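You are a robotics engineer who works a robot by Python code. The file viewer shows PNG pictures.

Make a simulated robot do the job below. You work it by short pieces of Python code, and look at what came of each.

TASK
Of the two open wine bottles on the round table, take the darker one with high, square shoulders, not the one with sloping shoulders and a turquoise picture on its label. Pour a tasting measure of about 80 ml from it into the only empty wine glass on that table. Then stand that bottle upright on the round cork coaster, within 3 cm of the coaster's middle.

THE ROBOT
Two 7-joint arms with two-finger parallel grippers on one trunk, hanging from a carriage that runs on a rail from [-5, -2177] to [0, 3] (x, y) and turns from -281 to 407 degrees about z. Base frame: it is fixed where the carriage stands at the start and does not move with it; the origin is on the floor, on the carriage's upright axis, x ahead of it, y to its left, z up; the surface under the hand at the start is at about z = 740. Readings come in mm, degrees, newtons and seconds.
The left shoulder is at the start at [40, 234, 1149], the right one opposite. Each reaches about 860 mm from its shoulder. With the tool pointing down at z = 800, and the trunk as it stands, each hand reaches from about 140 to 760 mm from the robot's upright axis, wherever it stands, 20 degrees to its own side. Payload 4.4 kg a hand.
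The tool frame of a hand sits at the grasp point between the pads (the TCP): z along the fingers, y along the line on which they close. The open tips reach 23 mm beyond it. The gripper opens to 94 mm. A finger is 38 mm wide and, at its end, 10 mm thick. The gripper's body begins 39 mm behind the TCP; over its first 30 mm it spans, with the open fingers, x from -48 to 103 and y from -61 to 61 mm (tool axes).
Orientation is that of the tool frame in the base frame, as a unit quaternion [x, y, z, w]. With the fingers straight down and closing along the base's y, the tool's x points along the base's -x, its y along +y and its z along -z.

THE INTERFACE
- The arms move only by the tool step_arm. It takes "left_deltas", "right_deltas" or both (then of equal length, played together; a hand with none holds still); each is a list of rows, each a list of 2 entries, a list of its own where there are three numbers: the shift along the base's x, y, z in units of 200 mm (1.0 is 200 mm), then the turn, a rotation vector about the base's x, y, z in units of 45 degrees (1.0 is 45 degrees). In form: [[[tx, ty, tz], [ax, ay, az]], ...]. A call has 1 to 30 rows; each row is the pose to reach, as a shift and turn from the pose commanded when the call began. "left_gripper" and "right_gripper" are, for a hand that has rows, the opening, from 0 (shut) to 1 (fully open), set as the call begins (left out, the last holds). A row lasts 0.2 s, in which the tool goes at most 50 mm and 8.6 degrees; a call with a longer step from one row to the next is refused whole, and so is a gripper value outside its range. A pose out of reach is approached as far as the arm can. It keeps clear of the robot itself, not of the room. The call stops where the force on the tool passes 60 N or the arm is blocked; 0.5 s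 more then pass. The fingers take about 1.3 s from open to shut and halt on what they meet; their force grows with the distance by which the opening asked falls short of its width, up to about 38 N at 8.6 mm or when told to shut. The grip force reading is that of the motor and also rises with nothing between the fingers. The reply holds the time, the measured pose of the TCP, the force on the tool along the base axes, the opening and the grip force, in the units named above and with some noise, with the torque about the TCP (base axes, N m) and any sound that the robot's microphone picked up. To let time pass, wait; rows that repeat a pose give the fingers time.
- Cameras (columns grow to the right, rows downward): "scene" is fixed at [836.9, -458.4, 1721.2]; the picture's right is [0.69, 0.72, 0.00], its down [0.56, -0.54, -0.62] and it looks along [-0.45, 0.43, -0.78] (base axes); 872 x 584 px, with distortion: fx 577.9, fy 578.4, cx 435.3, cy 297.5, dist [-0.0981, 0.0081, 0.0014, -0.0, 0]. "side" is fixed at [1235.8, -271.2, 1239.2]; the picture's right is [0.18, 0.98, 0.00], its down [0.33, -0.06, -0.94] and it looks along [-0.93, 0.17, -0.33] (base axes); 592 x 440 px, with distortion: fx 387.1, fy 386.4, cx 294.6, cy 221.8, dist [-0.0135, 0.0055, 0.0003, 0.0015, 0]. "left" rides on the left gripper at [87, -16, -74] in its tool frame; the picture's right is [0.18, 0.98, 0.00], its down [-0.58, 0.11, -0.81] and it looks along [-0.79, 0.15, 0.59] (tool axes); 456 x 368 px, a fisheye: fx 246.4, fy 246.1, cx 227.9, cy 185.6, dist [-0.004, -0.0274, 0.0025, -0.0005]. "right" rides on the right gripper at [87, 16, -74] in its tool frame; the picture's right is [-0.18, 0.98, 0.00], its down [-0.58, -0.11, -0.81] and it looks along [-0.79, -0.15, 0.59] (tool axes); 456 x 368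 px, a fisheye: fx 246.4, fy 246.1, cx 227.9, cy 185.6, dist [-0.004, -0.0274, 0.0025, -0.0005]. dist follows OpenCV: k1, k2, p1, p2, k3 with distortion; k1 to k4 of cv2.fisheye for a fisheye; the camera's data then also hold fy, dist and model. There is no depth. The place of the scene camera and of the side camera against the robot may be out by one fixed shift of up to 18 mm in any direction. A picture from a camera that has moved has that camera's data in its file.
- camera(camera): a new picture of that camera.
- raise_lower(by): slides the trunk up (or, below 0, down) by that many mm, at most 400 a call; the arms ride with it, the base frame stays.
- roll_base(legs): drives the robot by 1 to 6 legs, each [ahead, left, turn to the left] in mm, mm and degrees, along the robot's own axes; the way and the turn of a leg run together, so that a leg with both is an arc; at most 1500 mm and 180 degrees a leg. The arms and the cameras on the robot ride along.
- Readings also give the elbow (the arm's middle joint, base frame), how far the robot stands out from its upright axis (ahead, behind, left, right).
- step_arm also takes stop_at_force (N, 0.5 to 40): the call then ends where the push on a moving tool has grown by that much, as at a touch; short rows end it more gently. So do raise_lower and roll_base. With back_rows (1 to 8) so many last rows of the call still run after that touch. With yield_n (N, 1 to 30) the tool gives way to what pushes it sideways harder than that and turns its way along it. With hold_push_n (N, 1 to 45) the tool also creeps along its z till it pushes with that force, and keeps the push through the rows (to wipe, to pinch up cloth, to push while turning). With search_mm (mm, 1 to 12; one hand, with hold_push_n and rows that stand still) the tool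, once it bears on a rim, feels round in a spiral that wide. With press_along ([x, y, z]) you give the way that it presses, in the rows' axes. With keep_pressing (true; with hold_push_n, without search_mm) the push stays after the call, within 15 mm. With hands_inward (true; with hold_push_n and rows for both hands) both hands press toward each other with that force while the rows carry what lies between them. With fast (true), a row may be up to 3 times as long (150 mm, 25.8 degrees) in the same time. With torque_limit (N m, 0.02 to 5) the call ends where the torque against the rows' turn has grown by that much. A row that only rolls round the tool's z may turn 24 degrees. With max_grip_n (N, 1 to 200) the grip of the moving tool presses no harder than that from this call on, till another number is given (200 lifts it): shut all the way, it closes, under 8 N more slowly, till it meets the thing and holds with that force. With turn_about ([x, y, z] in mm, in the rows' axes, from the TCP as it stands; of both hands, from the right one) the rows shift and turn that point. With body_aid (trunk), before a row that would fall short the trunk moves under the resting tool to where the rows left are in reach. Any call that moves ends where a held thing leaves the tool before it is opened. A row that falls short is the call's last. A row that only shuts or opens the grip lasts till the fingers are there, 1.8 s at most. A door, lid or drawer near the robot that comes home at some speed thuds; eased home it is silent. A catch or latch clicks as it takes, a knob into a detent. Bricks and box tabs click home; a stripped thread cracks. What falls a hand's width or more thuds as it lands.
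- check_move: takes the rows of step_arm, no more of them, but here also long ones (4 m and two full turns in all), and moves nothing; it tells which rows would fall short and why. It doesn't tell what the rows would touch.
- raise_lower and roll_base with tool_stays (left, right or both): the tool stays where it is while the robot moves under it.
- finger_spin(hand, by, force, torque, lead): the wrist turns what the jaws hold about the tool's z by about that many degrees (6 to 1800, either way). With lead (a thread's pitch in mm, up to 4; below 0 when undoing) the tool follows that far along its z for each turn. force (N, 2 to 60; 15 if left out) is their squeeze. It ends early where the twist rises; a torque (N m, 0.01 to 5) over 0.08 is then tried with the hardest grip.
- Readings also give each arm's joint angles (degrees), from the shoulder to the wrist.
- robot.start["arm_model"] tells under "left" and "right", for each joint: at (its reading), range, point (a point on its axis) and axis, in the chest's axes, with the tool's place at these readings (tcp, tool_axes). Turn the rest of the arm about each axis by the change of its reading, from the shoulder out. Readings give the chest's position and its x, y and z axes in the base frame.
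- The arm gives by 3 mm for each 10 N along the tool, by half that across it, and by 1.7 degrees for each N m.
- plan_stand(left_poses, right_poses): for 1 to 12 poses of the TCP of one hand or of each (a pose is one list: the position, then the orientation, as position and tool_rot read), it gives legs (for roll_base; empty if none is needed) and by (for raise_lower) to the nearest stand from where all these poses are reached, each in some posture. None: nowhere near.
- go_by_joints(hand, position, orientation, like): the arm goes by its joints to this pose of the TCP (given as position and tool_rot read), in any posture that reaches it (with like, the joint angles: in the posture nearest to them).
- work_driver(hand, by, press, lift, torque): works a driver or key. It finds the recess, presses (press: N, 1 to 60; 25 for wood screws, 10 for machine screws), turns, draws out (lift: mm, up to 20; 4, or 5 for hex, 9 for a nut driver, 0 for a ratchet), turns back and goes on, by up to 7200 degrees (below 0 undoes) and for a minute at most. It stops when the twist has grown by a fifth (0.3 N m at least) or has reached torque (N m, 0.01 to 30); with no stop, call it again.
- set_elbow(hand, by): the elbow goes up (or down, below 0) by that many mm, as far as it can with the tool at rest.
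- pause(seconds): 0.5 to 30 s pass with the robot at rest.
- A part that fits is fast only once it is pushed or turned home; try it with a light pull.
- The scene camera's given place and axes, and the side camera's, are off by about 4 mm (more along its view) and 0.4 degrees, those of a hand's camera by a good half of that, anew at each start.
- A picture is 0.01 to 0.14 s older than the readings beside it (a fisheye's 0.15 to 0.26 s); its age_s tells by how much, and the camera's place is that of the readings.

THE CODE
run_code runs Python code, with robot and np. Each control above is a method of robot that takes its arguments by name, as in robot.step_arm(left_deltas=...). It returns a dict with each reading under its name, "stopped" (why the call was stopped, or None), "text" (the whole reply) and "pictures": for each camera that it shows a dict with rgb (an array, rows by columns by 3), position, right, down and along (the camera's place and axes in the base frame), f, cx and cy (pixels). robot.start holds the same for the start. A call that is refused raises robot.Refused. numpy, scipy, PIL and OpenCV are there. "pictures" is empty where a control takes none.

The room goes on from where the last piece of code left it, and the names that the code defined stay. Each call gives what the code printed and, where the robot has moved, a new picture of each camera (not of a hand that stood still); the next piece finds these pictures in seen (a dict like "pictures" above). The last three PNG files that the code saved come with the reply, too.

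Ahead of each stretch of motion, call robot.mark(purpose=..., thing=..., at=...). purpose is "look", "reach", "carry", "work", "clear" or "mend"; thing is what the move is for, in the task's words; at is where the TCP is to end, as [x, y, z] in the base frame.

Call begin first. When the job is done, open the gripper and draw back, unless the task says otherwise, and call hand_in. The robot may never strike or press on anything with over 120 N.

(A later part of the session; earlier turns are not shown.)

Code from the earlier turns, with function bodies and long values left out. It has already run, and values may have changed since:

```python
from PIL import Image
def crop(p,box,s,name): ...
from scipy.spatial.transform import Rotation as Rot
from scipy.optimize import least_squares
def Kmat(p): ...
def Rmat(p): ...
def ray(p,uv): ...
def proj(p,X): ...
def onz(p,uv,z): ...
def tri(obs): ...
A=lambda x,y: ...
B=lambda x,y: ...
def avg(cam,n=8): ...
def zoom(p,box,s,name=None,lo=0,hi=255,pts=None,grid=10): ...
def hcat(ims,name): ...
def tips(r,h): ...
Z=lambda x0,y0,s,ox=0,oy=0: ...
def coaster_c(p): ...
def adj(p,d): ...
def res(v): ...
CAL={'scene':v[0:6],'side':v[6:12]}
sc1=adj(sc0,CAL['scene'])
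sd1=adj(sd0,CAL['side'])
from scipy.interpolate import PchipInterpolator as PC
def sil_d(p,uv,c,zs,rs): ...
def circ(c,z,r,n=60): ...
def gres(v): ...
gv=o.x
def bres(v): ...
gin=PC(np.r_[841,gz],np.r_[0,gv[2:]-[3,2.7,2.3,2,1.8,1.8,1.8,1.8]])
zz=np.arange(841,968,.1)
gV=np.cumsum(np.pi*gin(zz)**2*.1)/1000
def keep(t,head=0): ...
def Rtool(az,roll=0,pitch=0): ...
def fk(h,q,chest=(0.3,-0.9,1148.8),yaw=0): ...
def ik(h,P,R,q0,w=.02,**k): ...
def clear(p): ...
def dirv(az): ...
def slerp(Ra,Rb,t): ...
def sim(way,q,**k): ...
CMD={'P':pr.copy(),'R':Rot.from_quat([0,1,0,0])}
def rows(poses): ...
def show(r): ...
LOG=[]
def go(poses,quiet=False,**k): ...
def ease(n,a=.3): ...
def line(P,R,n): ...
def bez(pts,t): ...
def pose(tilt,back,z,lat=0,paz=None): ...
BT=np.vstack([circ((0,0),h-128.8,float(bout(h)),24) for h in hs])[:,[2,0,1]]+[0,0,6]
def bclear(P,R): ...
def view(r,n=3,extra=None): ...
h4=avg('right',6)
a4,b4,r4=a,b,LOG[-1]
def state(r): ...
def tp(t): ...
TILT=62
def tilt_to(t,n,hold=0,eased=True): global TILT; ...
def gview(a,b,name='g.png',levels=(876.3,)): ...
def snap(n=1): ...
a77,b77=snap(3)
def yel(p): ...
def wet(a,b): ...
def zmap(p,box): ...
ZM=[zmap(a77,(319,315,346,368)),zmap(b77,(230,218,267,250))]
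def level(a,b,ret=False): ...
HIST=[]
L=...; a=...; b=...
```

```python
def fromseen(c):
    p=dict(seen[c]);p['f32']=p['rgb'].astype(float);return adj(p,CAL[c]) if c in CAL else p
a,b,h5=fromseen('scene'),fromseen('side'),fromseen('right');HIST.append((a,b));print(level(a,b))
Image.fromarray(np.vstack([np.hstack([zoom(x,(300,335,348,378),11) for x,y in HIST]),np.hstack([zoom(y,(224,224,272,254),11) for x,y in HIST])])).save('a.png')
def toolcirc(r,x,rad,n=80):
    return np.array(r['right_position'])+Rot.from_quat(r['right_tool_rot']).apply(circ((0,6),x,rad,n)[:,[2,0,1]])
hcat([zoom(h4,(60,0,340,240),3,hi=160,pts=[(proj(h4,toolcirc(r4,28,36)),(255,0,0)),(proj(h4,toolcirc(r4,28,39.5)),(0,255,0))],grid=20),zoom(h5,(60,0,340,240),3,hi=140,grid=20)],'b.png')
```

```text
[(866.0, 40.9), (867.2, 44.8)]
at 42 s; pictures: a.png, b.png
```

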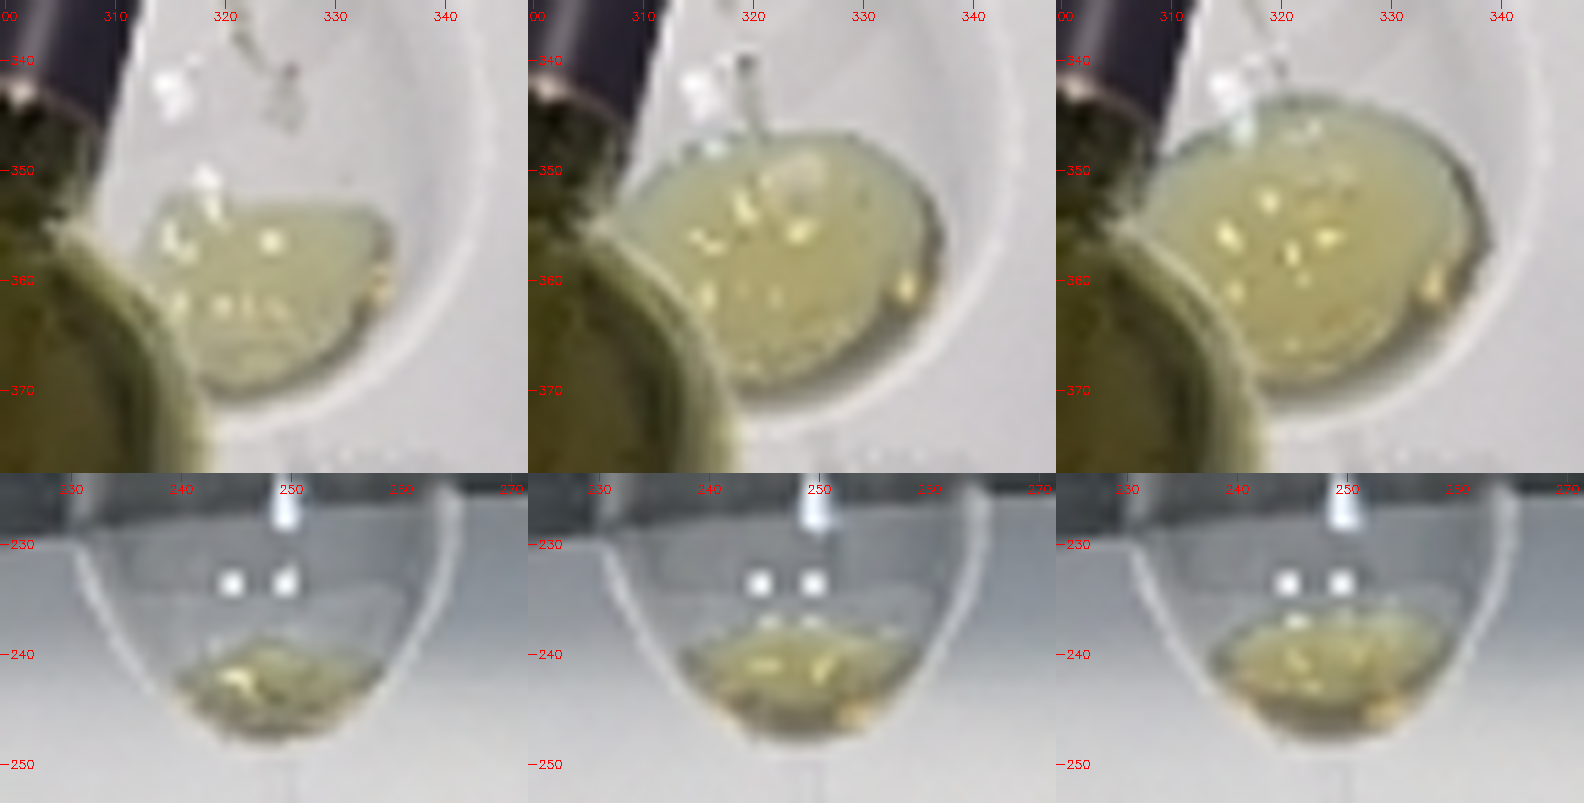

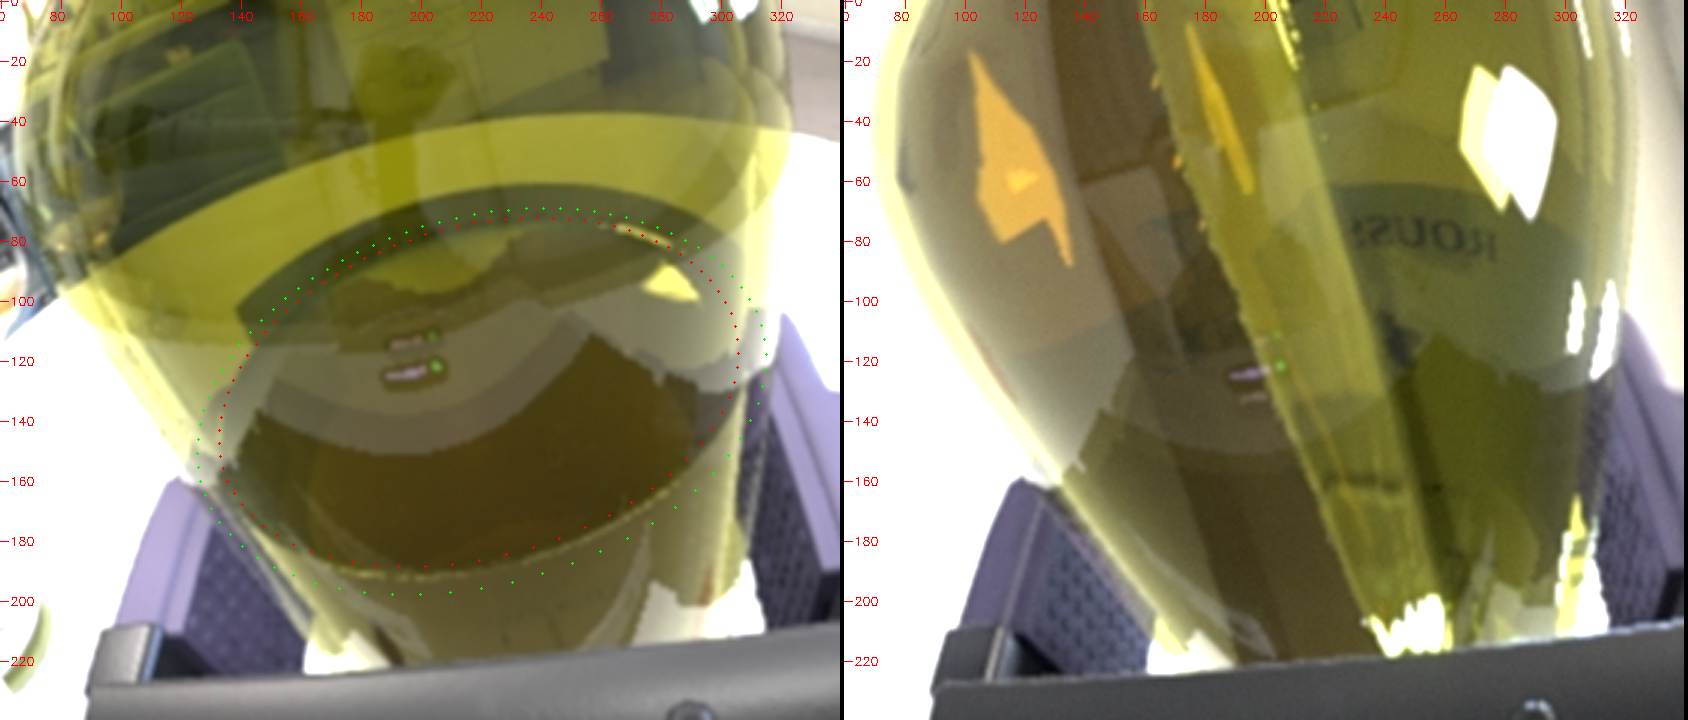

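```python
# bottle: upright level circle and tilted surface lines in the hand camera (tool frame)
Rr=Rot.from_quat(r4['right_tool_rot']);hc=dict(h4);hc['position']=np.array([87,16,-74.])
for k in('right','down','along'):hc[k]=Rr.inv().apply(h4[k])
print(Rr.inv().apply(h4['position']-r4['right_position']))
u4=Z(60,0,3);u5=Z(60,0,3,844)
up=[u4(*q) for q in[(300,556),(360,573),(420,577),(480,570),(550,551),(620,520),(660,496),(232,500),(215,450),(240,355),(300,298),(370,255),(440,230),(520,218),(600,222),(680,245),(735,300),(747,350),(730,420)]]
def cyl_d(uv,c):
    d=ray(hc,uv)[1:];d/=np.linalg.norm(d);w=c-hc['position'][1:];return abs(d[0]*w[1]-d[1]*w[0])
def circ_res(uvs,x,c,rad):
    d=ray(hc,uvs);X=hc['position']+d*((x-87)/d[:,:1]);return np.linalg.norm(X[:,1:]-c,axis=1)-rad
for x in(26,28,30):
    o=least_squares(lambda v:circ_res(up,x,v[:2],v[2]),[0,6,36]);print(x,o.x.round(2),np.abs(o.fun).max().round(1))
o=least_squares(lambda v:circ_res(up,28.5,v[:2],v[2]),[0,6,36]);cb,rb=o.x[:2],o.x[2]
def hit(uv,far):
    d=ray(hc,uv);w=hc['position'][1:]-cb;A_=d[1:]@d[1:];B_=w@d[1:];t=(-B_+(1 if far else -1)*np.sqrt(B_**2-A_*(w@w-rb**2)))/A_;return hc['position']+t*d
near=np.array([hit(u5(*q),0) for q in[(1143,5),(1170,130),(1215,250),(1262,370),(1320,500),(1375,620)]]);far=np.array([hit(u5(*q),1) for q in[(1290,20),(1325,150),(1368,280),(1400,400),(1430,520)]])
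print(near.round(1),far.round(1))
hh=np.arange(37,301,.5);rr=PC([35,190,200,212,222,230,240,301],[rb,rb,rb-.3,33,27,17.5,11,10])(hh)
def vol(y0,t):
    d=y0-(hh-128.8-30)/np.tan(np.radians(t));u=np.clip(-d/rr,-1,1);return np.sum(rr**2*(np.arccos(u)-u*np.sqrt(1-u*u)))*.5/1000
V0=np.pi*rb**2*(128.8+28.5-37)/1000
Q=np.r_[near,far];y0=np.mean(Q[:,1]-cb[0]+(Q[:,0]-30)/np.tan(np.radians(86.6)));print('V0',V0,'y0',y0,'poured',V0-vol(y0,86.6),[(t,round(V0-keep(t))) for t in(84,85,86,86.6,87,88)])
# glass: liquid silhouettes
s3=Z(300,335,11,1056);d3=Z(224,224,11,1056,473)
zs=np.arange(841,868,.1)
print('scene',[round(sil_d(a,s3(*q),gv[:2],zs,gin(zs)),1) for q in[(1493,240),(1478,300),(1440,355),(1380,398),(1300,417)]])
print('side',[round(sil_d(b,d3(*q),gv[:2],zs,gin(zs)),1) for q in[(1207,665),(1230,700),(1270,730),(1330,744),(1390,728),(1425,698),(1453,660)]])
c3=Z(495,215,8);c4=Z(390,195,8,844);zs=np.arange(841,873,.1)
S4=[(sc1,c3(*q)) for q in[(417,580),(432,640),(490,700),(570,727),(660,703),(703,660),(712,620)]]+[(sd1,c4(*q)) for q in[(1142,485),(1165,540),(1210,582),(1275,600),(1340,578),(1380,545),(1403,512)]]
o=least_squares(lambda v:[sil_d(p,uv,v[:2],zs,gin(zs)-v[2]) for p,uv in S4],[499.8,202.5,0]);print(o.x.round(1),o.fun.round(1))
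```

```text
[ 86.92608025  16.60185214 -73.88873445]
26 [-0.91  8.26 38.18] 1.1
28 [-0.35  5.56 36.93] 1.1
30 [ 0.2   2.86 35.67] 1.0
[[ 82.3   3.7 -31.5]
 [ 74.    2.9 -31.6]
 [ 64.9   3.  -31.6]
 [ 54.2   3.3 -31.6]
 [ 38.8   4.3 -31.4]
 [ 17.5   5.9 -31.2]] [[ 65.4   3.2  41.3]
 [ 41.9   3.7  41.3]
 [ 15.2   6.   41. ]
 [-14.8   7.6  40.7]
 [-54.5   9.6  40.1]]
V0 506.6382092085292 y0 5.360593111016447 poured 11.665142980081953 [(84, 1), (85, 41), (86, 83), (86.6, 108), (87, 124), (88, 166)]
scene [np.float64(-1.2), np.float64(-1.2), np.float64(-1.0), np.float64(-1.1), np.float64(-2.1)]
side [np.float64(-3.8), np.float64(-2.5), np.float64(-3.7), np.float64(-6.9), np.float64(-2.8), np.float64(-1.7), np.float64(-1.5)]
[498.  202.8   0.9] [-0.2  0.  -0.5  0.7  1.3  1.   0.8 -0.3  1.4 -0.8 -2.6 -0.7 -0.4  0.3]
at 42 s; pictures: none, as the robot has not moved
```

```python
import time
TARGET=86.5;tr=[];t0=time.time()
for i in range(40):
    a,b=snap();L=level(a,b);HIST.append((a,b));V=.7*L[0][1]+.3*(L[1][1]-3);tr.append(V)
    dv=(tr[-1]-tr[-3])/2 if len(tr)>2 else (tr[-1]-tr[-2] if len(tr)>1 else 5)
    print(i,round(time.time()-t0,1),L,round(V,1),round(dv,1))
    if V+1.9*max(dv,1)>=TARGET:break
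    if dv<2.5 and TARGET-V>8 and TILT<88.6 and (i%2==1): tilt_to(TILT+(.4 if TARGET-V>18 else .2),2,eased=False)
r=go([tp(t) for t in(TILT-1.2,TILT-3.2,TILT-5.5,80,78.5,77.5,77)],quiet=True);TILT=77;print(state(r))
a,b=snap(3);L=level(a,b);print(L);gview(a,b,levels=(L[0][0],))
```

```text
0 27.3 [(871.6, 60.7), (872.4, 63.9)] 60.8 5
1 37.7 [(873.0, 66.3), (872.8, 65.5)] 65.2 4.4
2 47.3 [(873.8, 69.5), (873.2, 67.1)] 67.9 3.6
3 56.0 [(873.6, 68.7), (874.0, 70.4)] 68.3 1.6
87.30000000000001 {'t': 50.2, 'tilt': 87.46, 'back': 7.1, 'lat': -2.0, 'z': 995.9, 'gap': 13.2, 'F': None, 'T': [0.1, 0.18, -0.01]} [-27.4, 54.4, 21.1, 126.1, -54.5, 23.9, -152.7]
4 72.4 [(874.8, 73.7), (874.6, 72.9)] 72.6 2.3
5 83.2 [(876.2, 79.7), (876.0, 78.8)] 78.5 5.1
{'t': 54.3, 'tilt': 77.07, 'back': 5.5, 'lat': -1.2, 'z': 1003.5, 'gap': 14.6, 'F': None, 'T': [0.19, 0.21, -0.01]}
[(878.2, 88.7), (877.6, 85.9)]
at 54 s; pictures: scene, right, side, g.png
```

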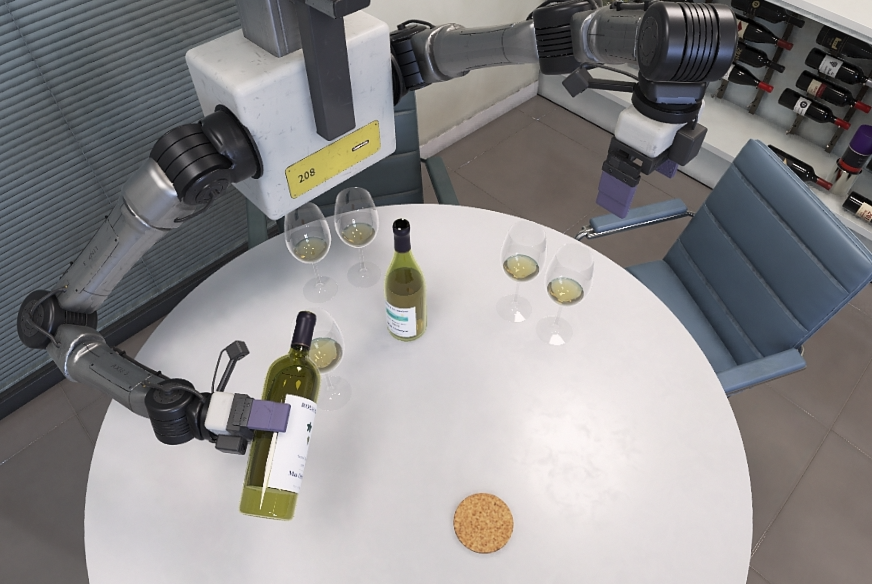

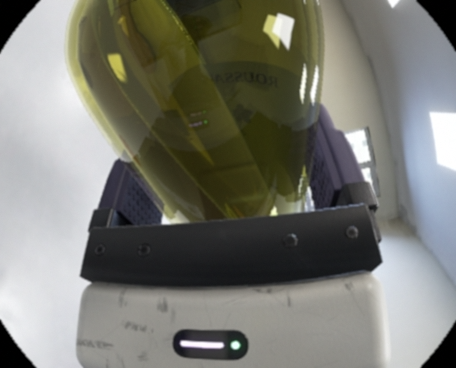

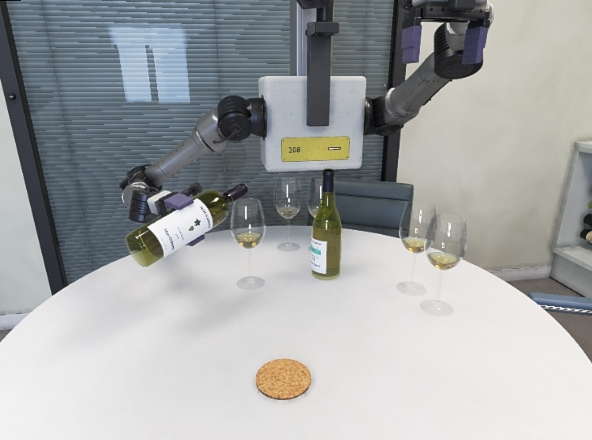

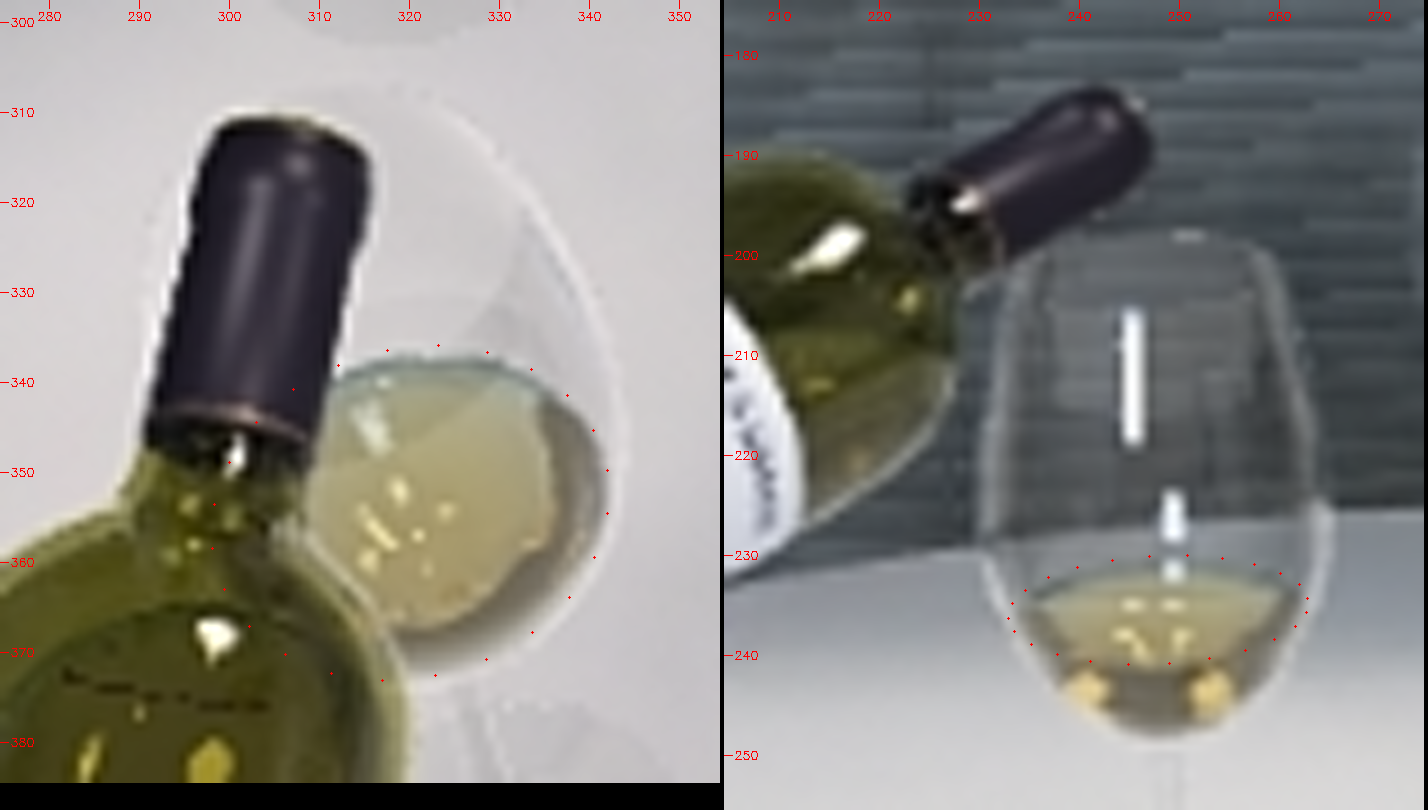

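```python
h6=avg('right',3);r6=LOG[-1]
print(hit((0,0),0) if False else '')
def surf(y0,t):
    x=np.arange(-90,75,3.);y=y0-(x-30)/np.tan(np.radians(t));ok=abs(y)<rb;x,y=x[ok],y[ok];w=np.sqrt(rb**2-y*y)
    return np.r_[np.c_[x,y+cb[0],cb[1]+w],np.c_[x,y+cb[0],cb[1]-w]]
from scipy.optimize import brentq
ya=brentq(lambda y:vol(y,77)-V0,-30,30);yb=brentq(lambda y:vol(y,77)-V0+80,-30,30);print(ya,yb)
zoom(h6,(60,0,340,240),4,'a.png',hi=140,grid=20,pts=[(proj(hc,surf(ya,77)),(255,0,0)),(proj(hc,surf(yb,77)),(0,255,255))])
hcat([zoom(a,(300,328,350,380),15,lo=60,hi=230,grid=5),zoom(b,(226,220,270,254),17,lo=60,hi=230,grid=5)],'b.png')
```

```text
2.8848573366164305 -3.502847416817659
at 54 s; pictures: a.png, b.png
```

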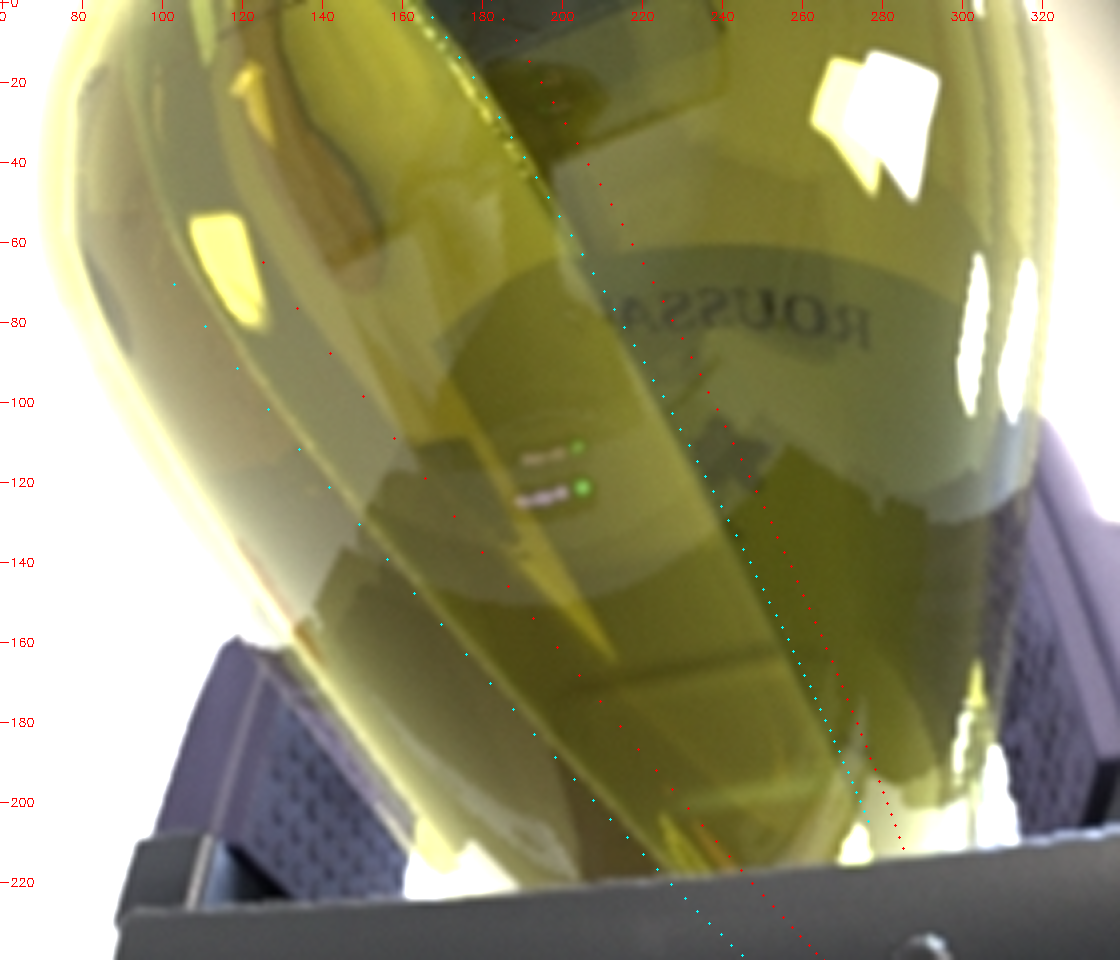

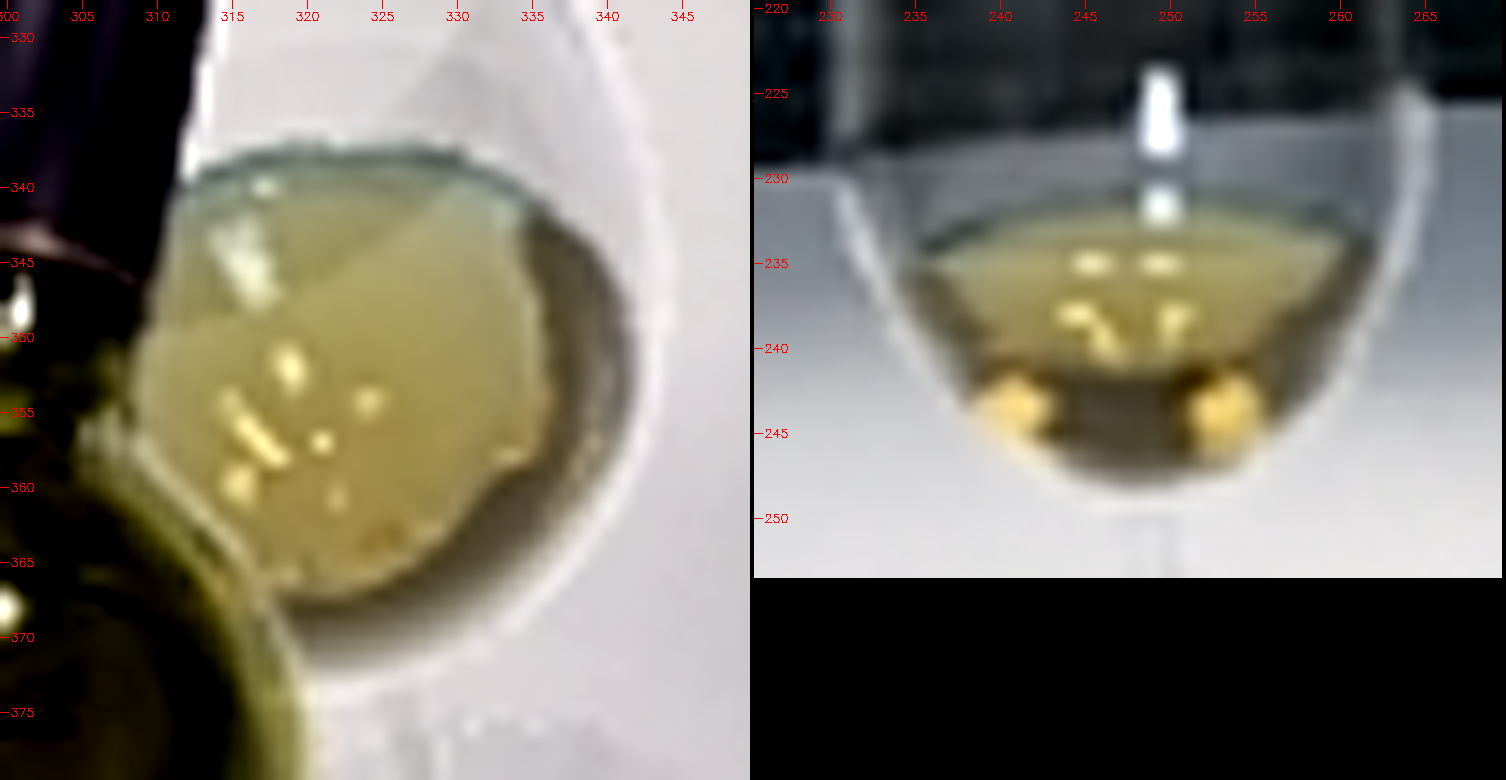

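```python
e1=Z(300,328,15);e2=Z(226,220,17,754)
W=[(b,e2(*q)) for q in[(895,265),(905,300),(925,345),(965,400),(1000,440),(1050,468),(1100,486),(1145,491),(1200,483),(1250,460),(1300,415),(1340,350),(1365,290),(1382,245),(1000,208),(1080,196),(1250,195),(1330,212)]]
W+=[(a,e1(*q)) for q in[(637,370),(625,450),(590,520),(530,590),(460,645),(390,672),(330,680),(190,178),(260,150),(370,143),(470,155),(550,200),(605,255),(630,315)]]
def prof(v):
    s=np.linspace(0,1,300);return v[2]+(v[3]-v[2])*s,v[4]*s**v[5]
def wres(v):
    zs,rs=prof(v);X=onz(b,e2(1140,374),v[3])
    return [sil_d(p,uv,v[:2],zs,rs) for p,uv in W]+[(np.linalg.norm(X[:2]-v[:2])-v[4])*.5]
o=least_squares(wres,[297.2,-222.8,843,876,37,.48]);zs,rs=prof(o.x);print(o.x.round(2),o.fun.round(1),'ml',np.mean(np.pi*rs**2)*(zs[-1]-zs[0])/1000)
u6=Z(60,0,4)
near=np.array([hit(u6(*q),0) for q in[(185,262),(240,356),(310,452),(400,565),(490,672),(570,765),(650,846)]]);far=np.array([hit(u6(*q),1) for q in[(520,165),(605,305),(680,440),(750,580),(820,715)]])
for Q in(near,far):
    y=Q[:,1]-cb[0]+(Q[:,0]-30)/np.tan(np.radians(77));print(y.round(1),V0-vol(y.mean(),77))
```

```text
[ 297.91 -222.16  844.99  877.43   36.77    0.41] [ 1.  -1.2 -0.2  0.1  0.8 -0.3 -0.4 -0.1  0.3  0.4  0.1 -0.9 -2.   0.6  0.8 -0.9 -0.6  0.3  0.1  0.  -0.1 -0.1  0.2 -0.  -0.4 -0.1  0.3 -0.3  0.6  0.4  0.7
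  0.3  1.5] ml 75.6582622837914
[-1.7 -2.6 -2.9 -2.9 -2.8 -2.9 -2.3] 68.59525162698304
[-4.3 -4.3 -4.4 -4.9 -4.1] 91.22310109549505
at 54 s; pictures: none, as the robot has not moved
```

```python
CAZ=55;CC=np.array([668.5,-191.5]);put=np.r_[CC,874.5]-6*dirv(CAZ)
keys=[(0,tp(77)[0],77,40),(.2,tp(62)[0]+[2,-3,6],62,40),(.42,[440,-360,945],30,42),(.62,[520,-325,938],5,46),(.72,[580,-275,933],0,50),(.88,put+[-8,-7,40],0,CAZ),(1,put+[0,0,12],0,CAZ)]
ts=[k[0] for k in keys];F=PC(ts,np.array([np.r_[k[1],k[2],k[3]] for k in keys]))
path=[(F(t)[:3],Rtool(F(t)[4],F(t)[3])) for t in ease(30,.12)]
q=np.array(LOG[-1]['right_joint angles']);Pp,Rp=CMD['P'],CMD['R']
for P,R in path:
    q,e=ik('right',P,R,q);print(P.round(),round(np.linalg.norm(P-Pp)),round(np.degrees((R*Rp.inv()).magnitude()),1),fk('right',q)[0][3].round(),clear(fk('right',q)[0]),bclear(P,R));Pp,Rp=P,R
print(q.round(),robot.check_move(right_deltas=rows(path))['text'])
```

```text
[ 406. -361.  964.] 0 0.2 [ -36. -539.  941.] ('empty', 79) 15.1
[ 406. -361.  963.] 1 0.7 [ -36. -539.  941.] ('empty', 78) 15.8
[ 405. -360.  962.] 2 1.5 [ -37. -539.  942.] ('empty', 77) 17.8
[ 404. -359.  960.] 2 2.5 [ -38. -540.  943.] ('empty', 76) 21.7
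[ 403. -358.  959.] 2 3.0 [ -38. -541.  945.] ('empty', 75) 26.5
[ 403. -358.  957.] 2 3.3 [ -38. -542.  946.] ('empty', 74) 32.3
[ 403. -358.  955.] 2 3.6 [ -38. -543.  948.] ('empty', 74) 38.6
[ 404. -358.  953.] 2 4.3 [ -36. -545.  950.] ('empty', 75) 44.1
[ 409. -358.  952.] 5 5.3 [ -31. -548.  953.] ('empty', 78) 51.4
[ 415. -359.  950.] 7 5.9 [ -23. -552.  956.] ('empty', 83) 61.1
[ 423. -359.  948.] 8 6.1 [ -13. -555.  959.] ('empty', 88) 73.1
[ 432. -360.  946.] 9 6.0 [  -3. -558.  961.] ('empty', 95) 85.7
[ 441. -360.  945.] 9 5.4 [   8. -561.  964.] ('empty', 101) 97.8
[ 452. -358.  943.] 11 5.4 [  21. -563.  966.] ('empty', 107) 110.4
[ 466. -353.  942.] 15 5.5 [  37. -564.  967.] ('empty', 113) 123.6
[ 481. -346.  941.] 17 5.2 [  56. -564.  967.] ('empty', 119) 137.9
[ 499. -337.  940.] 19 4.6 [  77. -561.  965.] ('empty', 125) 150.5
[ 517. -327.  938.] 21 3.6 [  98. -557.  963.] ('empty', 133) 162.2
[ 538. -313.  937.] 25 2.9 [ 123. -549.  959.] ('empty', 140) 175.5
[ 562. -292.  935.] 32 2.7 [ 152. -536.  954.] ('empty', 139) 191.5
[ 584. -272.  933.] 30 1.7 [ 179. -522.  949.] ('empty', 133) 208.9
[ 606. -251.  929.] 30 1.5 [ 204. -504.  944.] ('empty', 127) 228.8
[ 628. -230.  925.] 31 1.5 [ 229. -484.  940.] ('empty', 119) 250.2
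[ 647. -213.  920.] 26 1.2 [ 249. -465.  937.] ('empty', 110) 268.6
[ 657. -204.  915.] 15 0.5 [ 259. -453.  934.] ('empty', 101) 279.2
[ 661. -200.  908.] 9 0.0 [ 262. -446.  930.] ('empty', 95) 283.3
[ 664. -198.  899.] 9 0.0 [ 264. -440.  926.] ('empty', 91) 286.2
[ 665. -197.  892.] 7 0.0 [ 264. -435.  923.] ('empty', 88) 287.4
[ 665. -196.  888.] 4 0.0 [ 264. -433.  921.] ('empty', 86) 287.7
[ 665. -196.  886.] 1 0.0 [ 264. -432.  920.] ('empty', 86) 287.7
[ 40.  35. -45.  73. -36.  32. -94.] every row is in reach
at 54 s; pictures: scene, side
```

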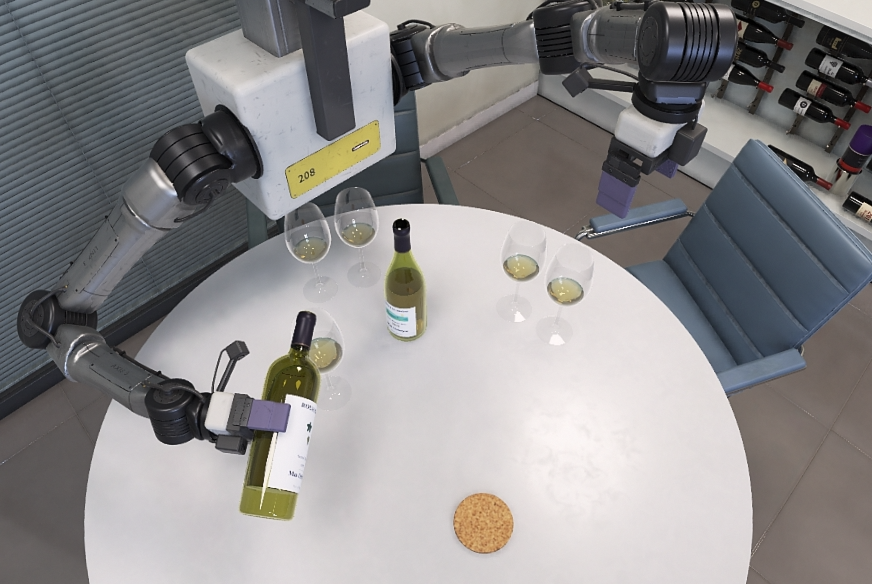

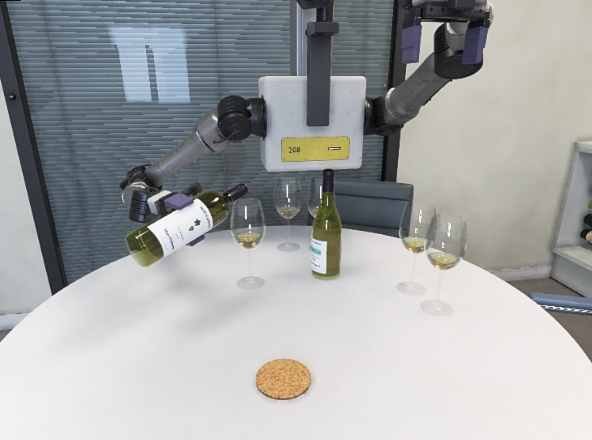

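```python
robot.mark(purpose='carry',thing='darker wine bottle, onto the round cork coaster',at=[float(x) for x in put])
r=go(path);r7=LOG[-1]
a,b=snap(2);h7=avg('right',4)
X=np.array(r['right_position'])+Rot.from_quat(r['right_tool_rot']).apply(BT.reshape(-1,24,3)[[0,50]].reshape(-1,3));Cc=circ(CC,744.5,48)
hcat([zoom(p,bx,5,pts=[(proj(p,X),(0,255,0)),(proj(p,Cc),(255,0,0))],grid=20) for p,bx in[(a,(430,420,540,570)),(b,(230,200,330,410))]],'a.png')
zoom(h7,(100,50,340,240),5,'b.png',hi=150,grid=20,pts=[(proj(hc,circ(cb,x,rb,80)[:,[2,0,1]]),c) for x,c in[(28.5,(255,0,0)),(28.5-80000/np.pi/rb**2,(0,255,255))]]);
```

```text
{'stopped': None, 't': 60.7, 'position': [664.3, -196.7, 885.2], 'tool_rot': [0.629, 0.327, 0.626, -0.325], 'force': [0.3, 0.9, -9.9], 'wrist_torque': [-0.06, 0.06, 0.02], 'opening': 78.5, 'gripper_force': 38.0, 'joint angles': [40.7, 35.5, -45.9, 73.1, -35.1, 32.0, -95.0], 'elbow': [266.3, -435.5, 925.0], "right joints allow a turn about the tool's z of": [330.0, -90.0], 'chest position': [-0.4, 0.1, 1149.3]}
clearance ('empty', 87)
at 61 s; pictures: scene, right, side, a.png, b.png
```

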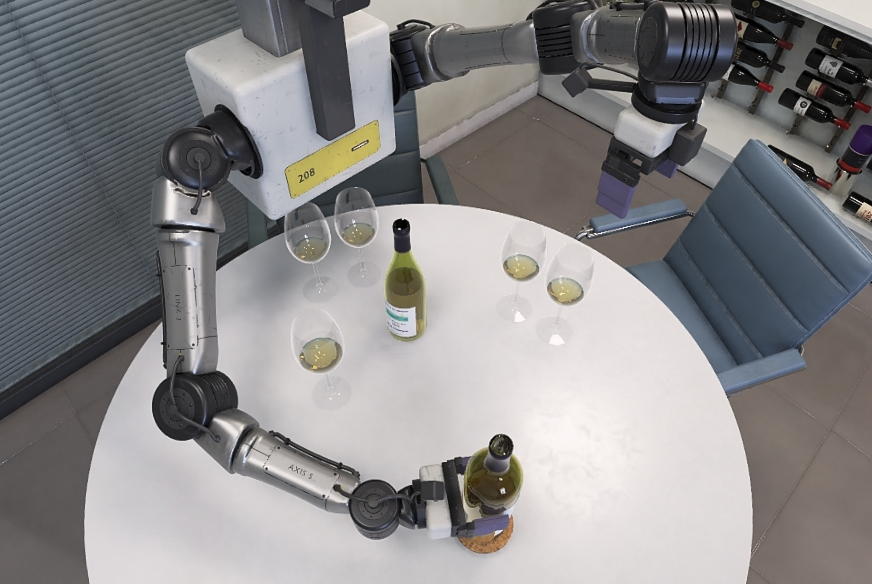

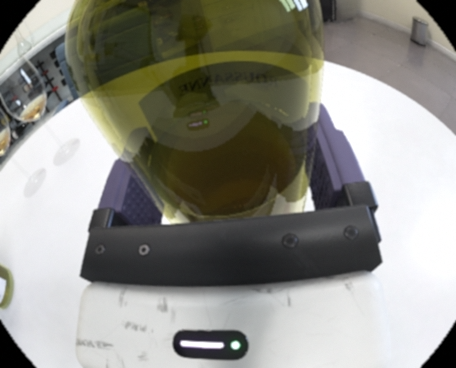

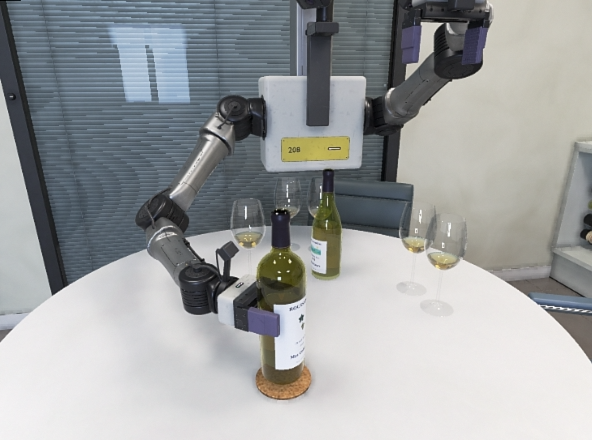

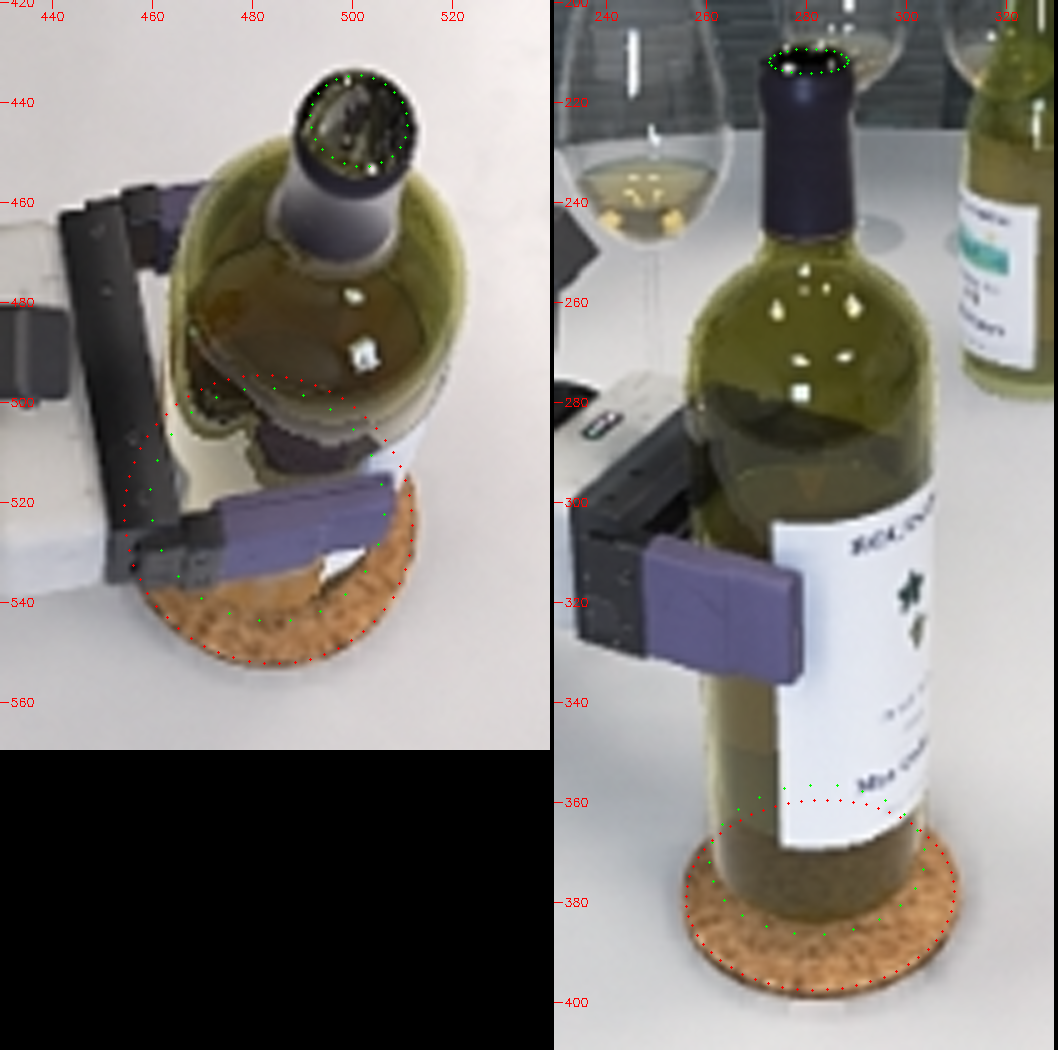

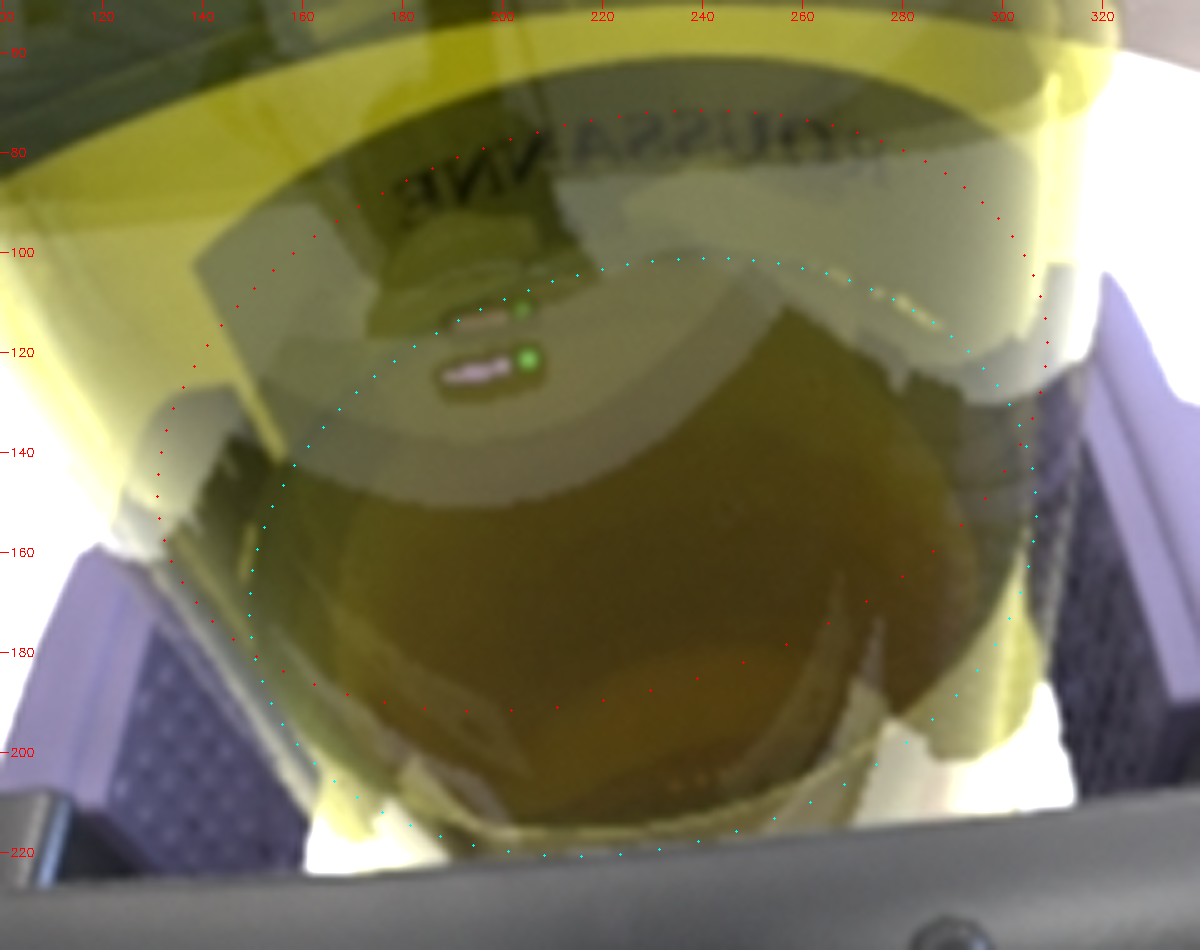

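```python
P=CMD['P'].copy()
r=go([(P-[0,0,d],CMD['R']) for d in(2,4.5,7,8.5,10,11,12,13,14,15,16,17,18)],stop_at_force=6)
```

```text
t: 63.4
left_position: [614.9, 75.9, 1297.2]
left_tool_rot: [0.0, 1.0, 0.0, -0.001]
left_force: [-0.3, 0.8, -0.5]
left_wrist_torque: [0.01, 0.02, -0.06]
left_opening: 93.9
left_gripper_force: 0.1
left_joint angles: [115.4, 6.8, -82.3, 44.5, 101.2, -115.1, 41.9]
left_elbow: [377.9, 249.3, 1314.8]
right_position: [664.8, -196.8, 873.6]
right_tool_rot: [0.628, 0.327, 0.627, -0.325]
right_force: [1.1, 0.4, -6.8]
right_wrist_torque: [0.02, -0.09, 0.0]
right_opening: 78.5
right_gripper_force: 38.0
right_joint angles: [39.7, 34.4, -45.0, 71.5, -35.0, 33.1, -96.8]
right_elbow: [262.7, -426.1, 915.4]
right joints allow a turn about the tool's z of: [330.0, -90.0]
trunk travel left (down, up): [-286.0, 484.0]
robot x, y, heading: [1.8, 2.8, 0.1]
stands out: [718.0, 94.0, 324.0, 510.0]
chest position: [0.1, -0.1, 1149.2]
chest axes: [[1.0, 0.0, -0.0003], [0.0, 1.0, 0.0001], [0.0003, -0.0001, 1.0]]
stopped in row 11 (right hand): the force on the tool changed by as much as was asked; the commanded pose now lies on the row's line, as far along as the tool got
{'stopped': "stopped in row 11 (right hand): the force on the tool changed by as much as was asked; the commanded pose now lies on the row's line, as far along as the tool got", 't': 63.4, 'position': [664.8, -196.8, 873.6], 'tool_rot': [0.628, 0.327, 0.627, -0.325], 'force': [1.1, 0.4, -6.8], 'wrist_torque': [0.02, -0.09, 0.0], 'opening': 78.5, 'gripper_force': 38.0, 'joint angles': [39.7, 34.4, -45.0, 71.5, -35.0, 33.1, -96.8], 'elbow': [262.7, -426.1, 915.4], "right joints allow a turn about the tool's z of": [330.0, -90.0], 'chest position': [0.1, -0.1, 1149.2], 'stopped in row 11 (right hand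)': "the force on the tool changed by as much as was asked; the commanded pose now lies on the row's line, as far along as the tool got"}
clearance ('empty', 83)
at 63 s; pictures: scene, right, side
```

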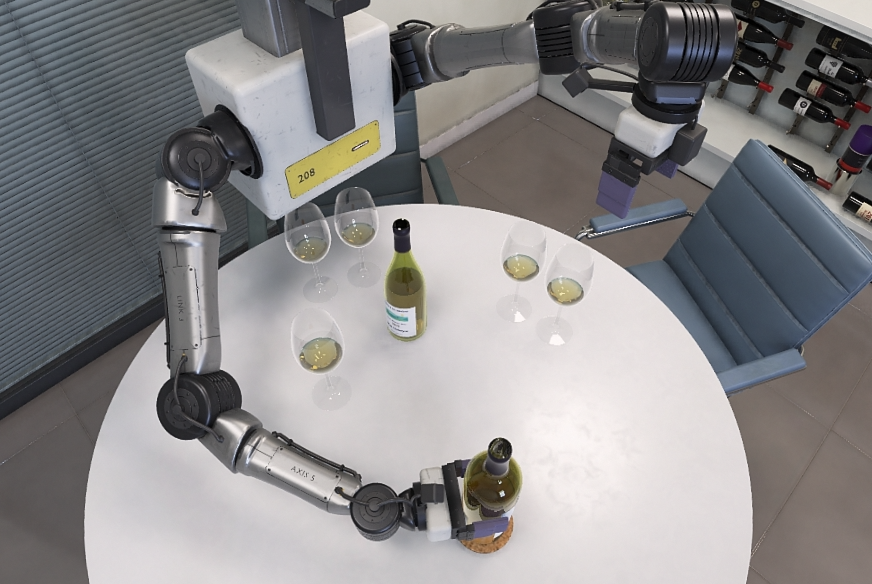

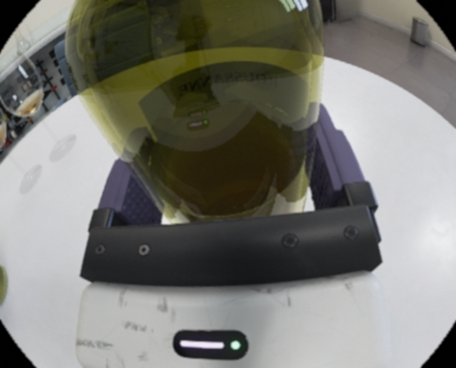

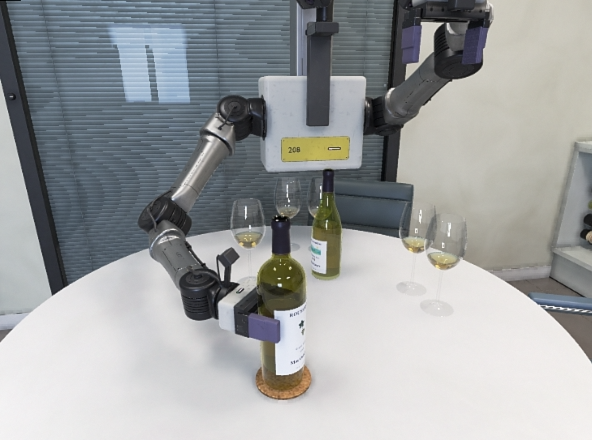

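```python
P=CMD['P']-[0,0,.7];R=CMD['R'];out=P-150*dirv(CAZ)+[0,0,90]
robot.mark(purpose='clear',thing='darker wine bottle on the round cork coaster',at=[float(x) for x in out])
r=go([(P,R)]*3,right_gripper=1)
assert r['right_opening']>90 and not r['stopped']
r=go([(bez([P,P-110*dirv(CAZ),out],t),R) for t in ease(10)])
a,b=snap(3)
hcat([zoom(a,(270,290,550,570),3,grid=20),zoom(b,(215,185,345,410),4,grid=20)],'a.png')
d=lambda p,q,bx:zoom({'rgb':None,'f32':128+3*(p['f32']*np.median(q['f32']/np.maximum(p['f32'],1))-q['f32'])},bx,3,grid=0)
hcat([d(a,sc1,(270,180,610,430)),d(b,sd1,(215,160,480,330))],'b.png')
```

```text
{'stopped': None, 't': 65.1, 'position': [664.0, -197.1, 873.9], 'tool_rot': [0.627, 0.327, 0.627, -0.325], 'force': [0.4, -0.3, 0.6], 'mean force': [-0.01, 0.37, 0.29], 'wrist_torque': [0.01, 0.01, 0.02], 'opening': 93.5, 'gripper_force': 0.0, 'joint angles': [39.6, 34.4, -44.9, 71.4, -35.0, 33.2, -96.9], 'elbow': [262.7, -426.1, 915.4], "right joints allow a turn about the tool's z of": [330.0, -90.0], 'chest position': [0.2, -1.2, 1149.2]}
clearance ('empty', 84)
{'stopped': None, 't': 67.6, 'position': [577.7, -318.7, 962.5], 'tool_rot': [0.628, 0.328, 0.627, -0.324], 'force': [0.4, -0.2, -0.4], 'wrist_torque': [-0.02, -0.03, 0.04], 'opening': 93.5, 'gripper_force': 0.1, 'joint angles': [30.0, 57.5, -35.4, 92.9, -28.8, 34.2, -89.1], 'elbow': [170.0, -540.4, 972.0], "right joints allow a turn about the tool's z of": [320.0, -110.0], 'chest position': [0.3, -1.1, 1149.2]}
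clearance ('g1', 160)
at 68 s; pictures: scene, right, side, a.png, b.png
```

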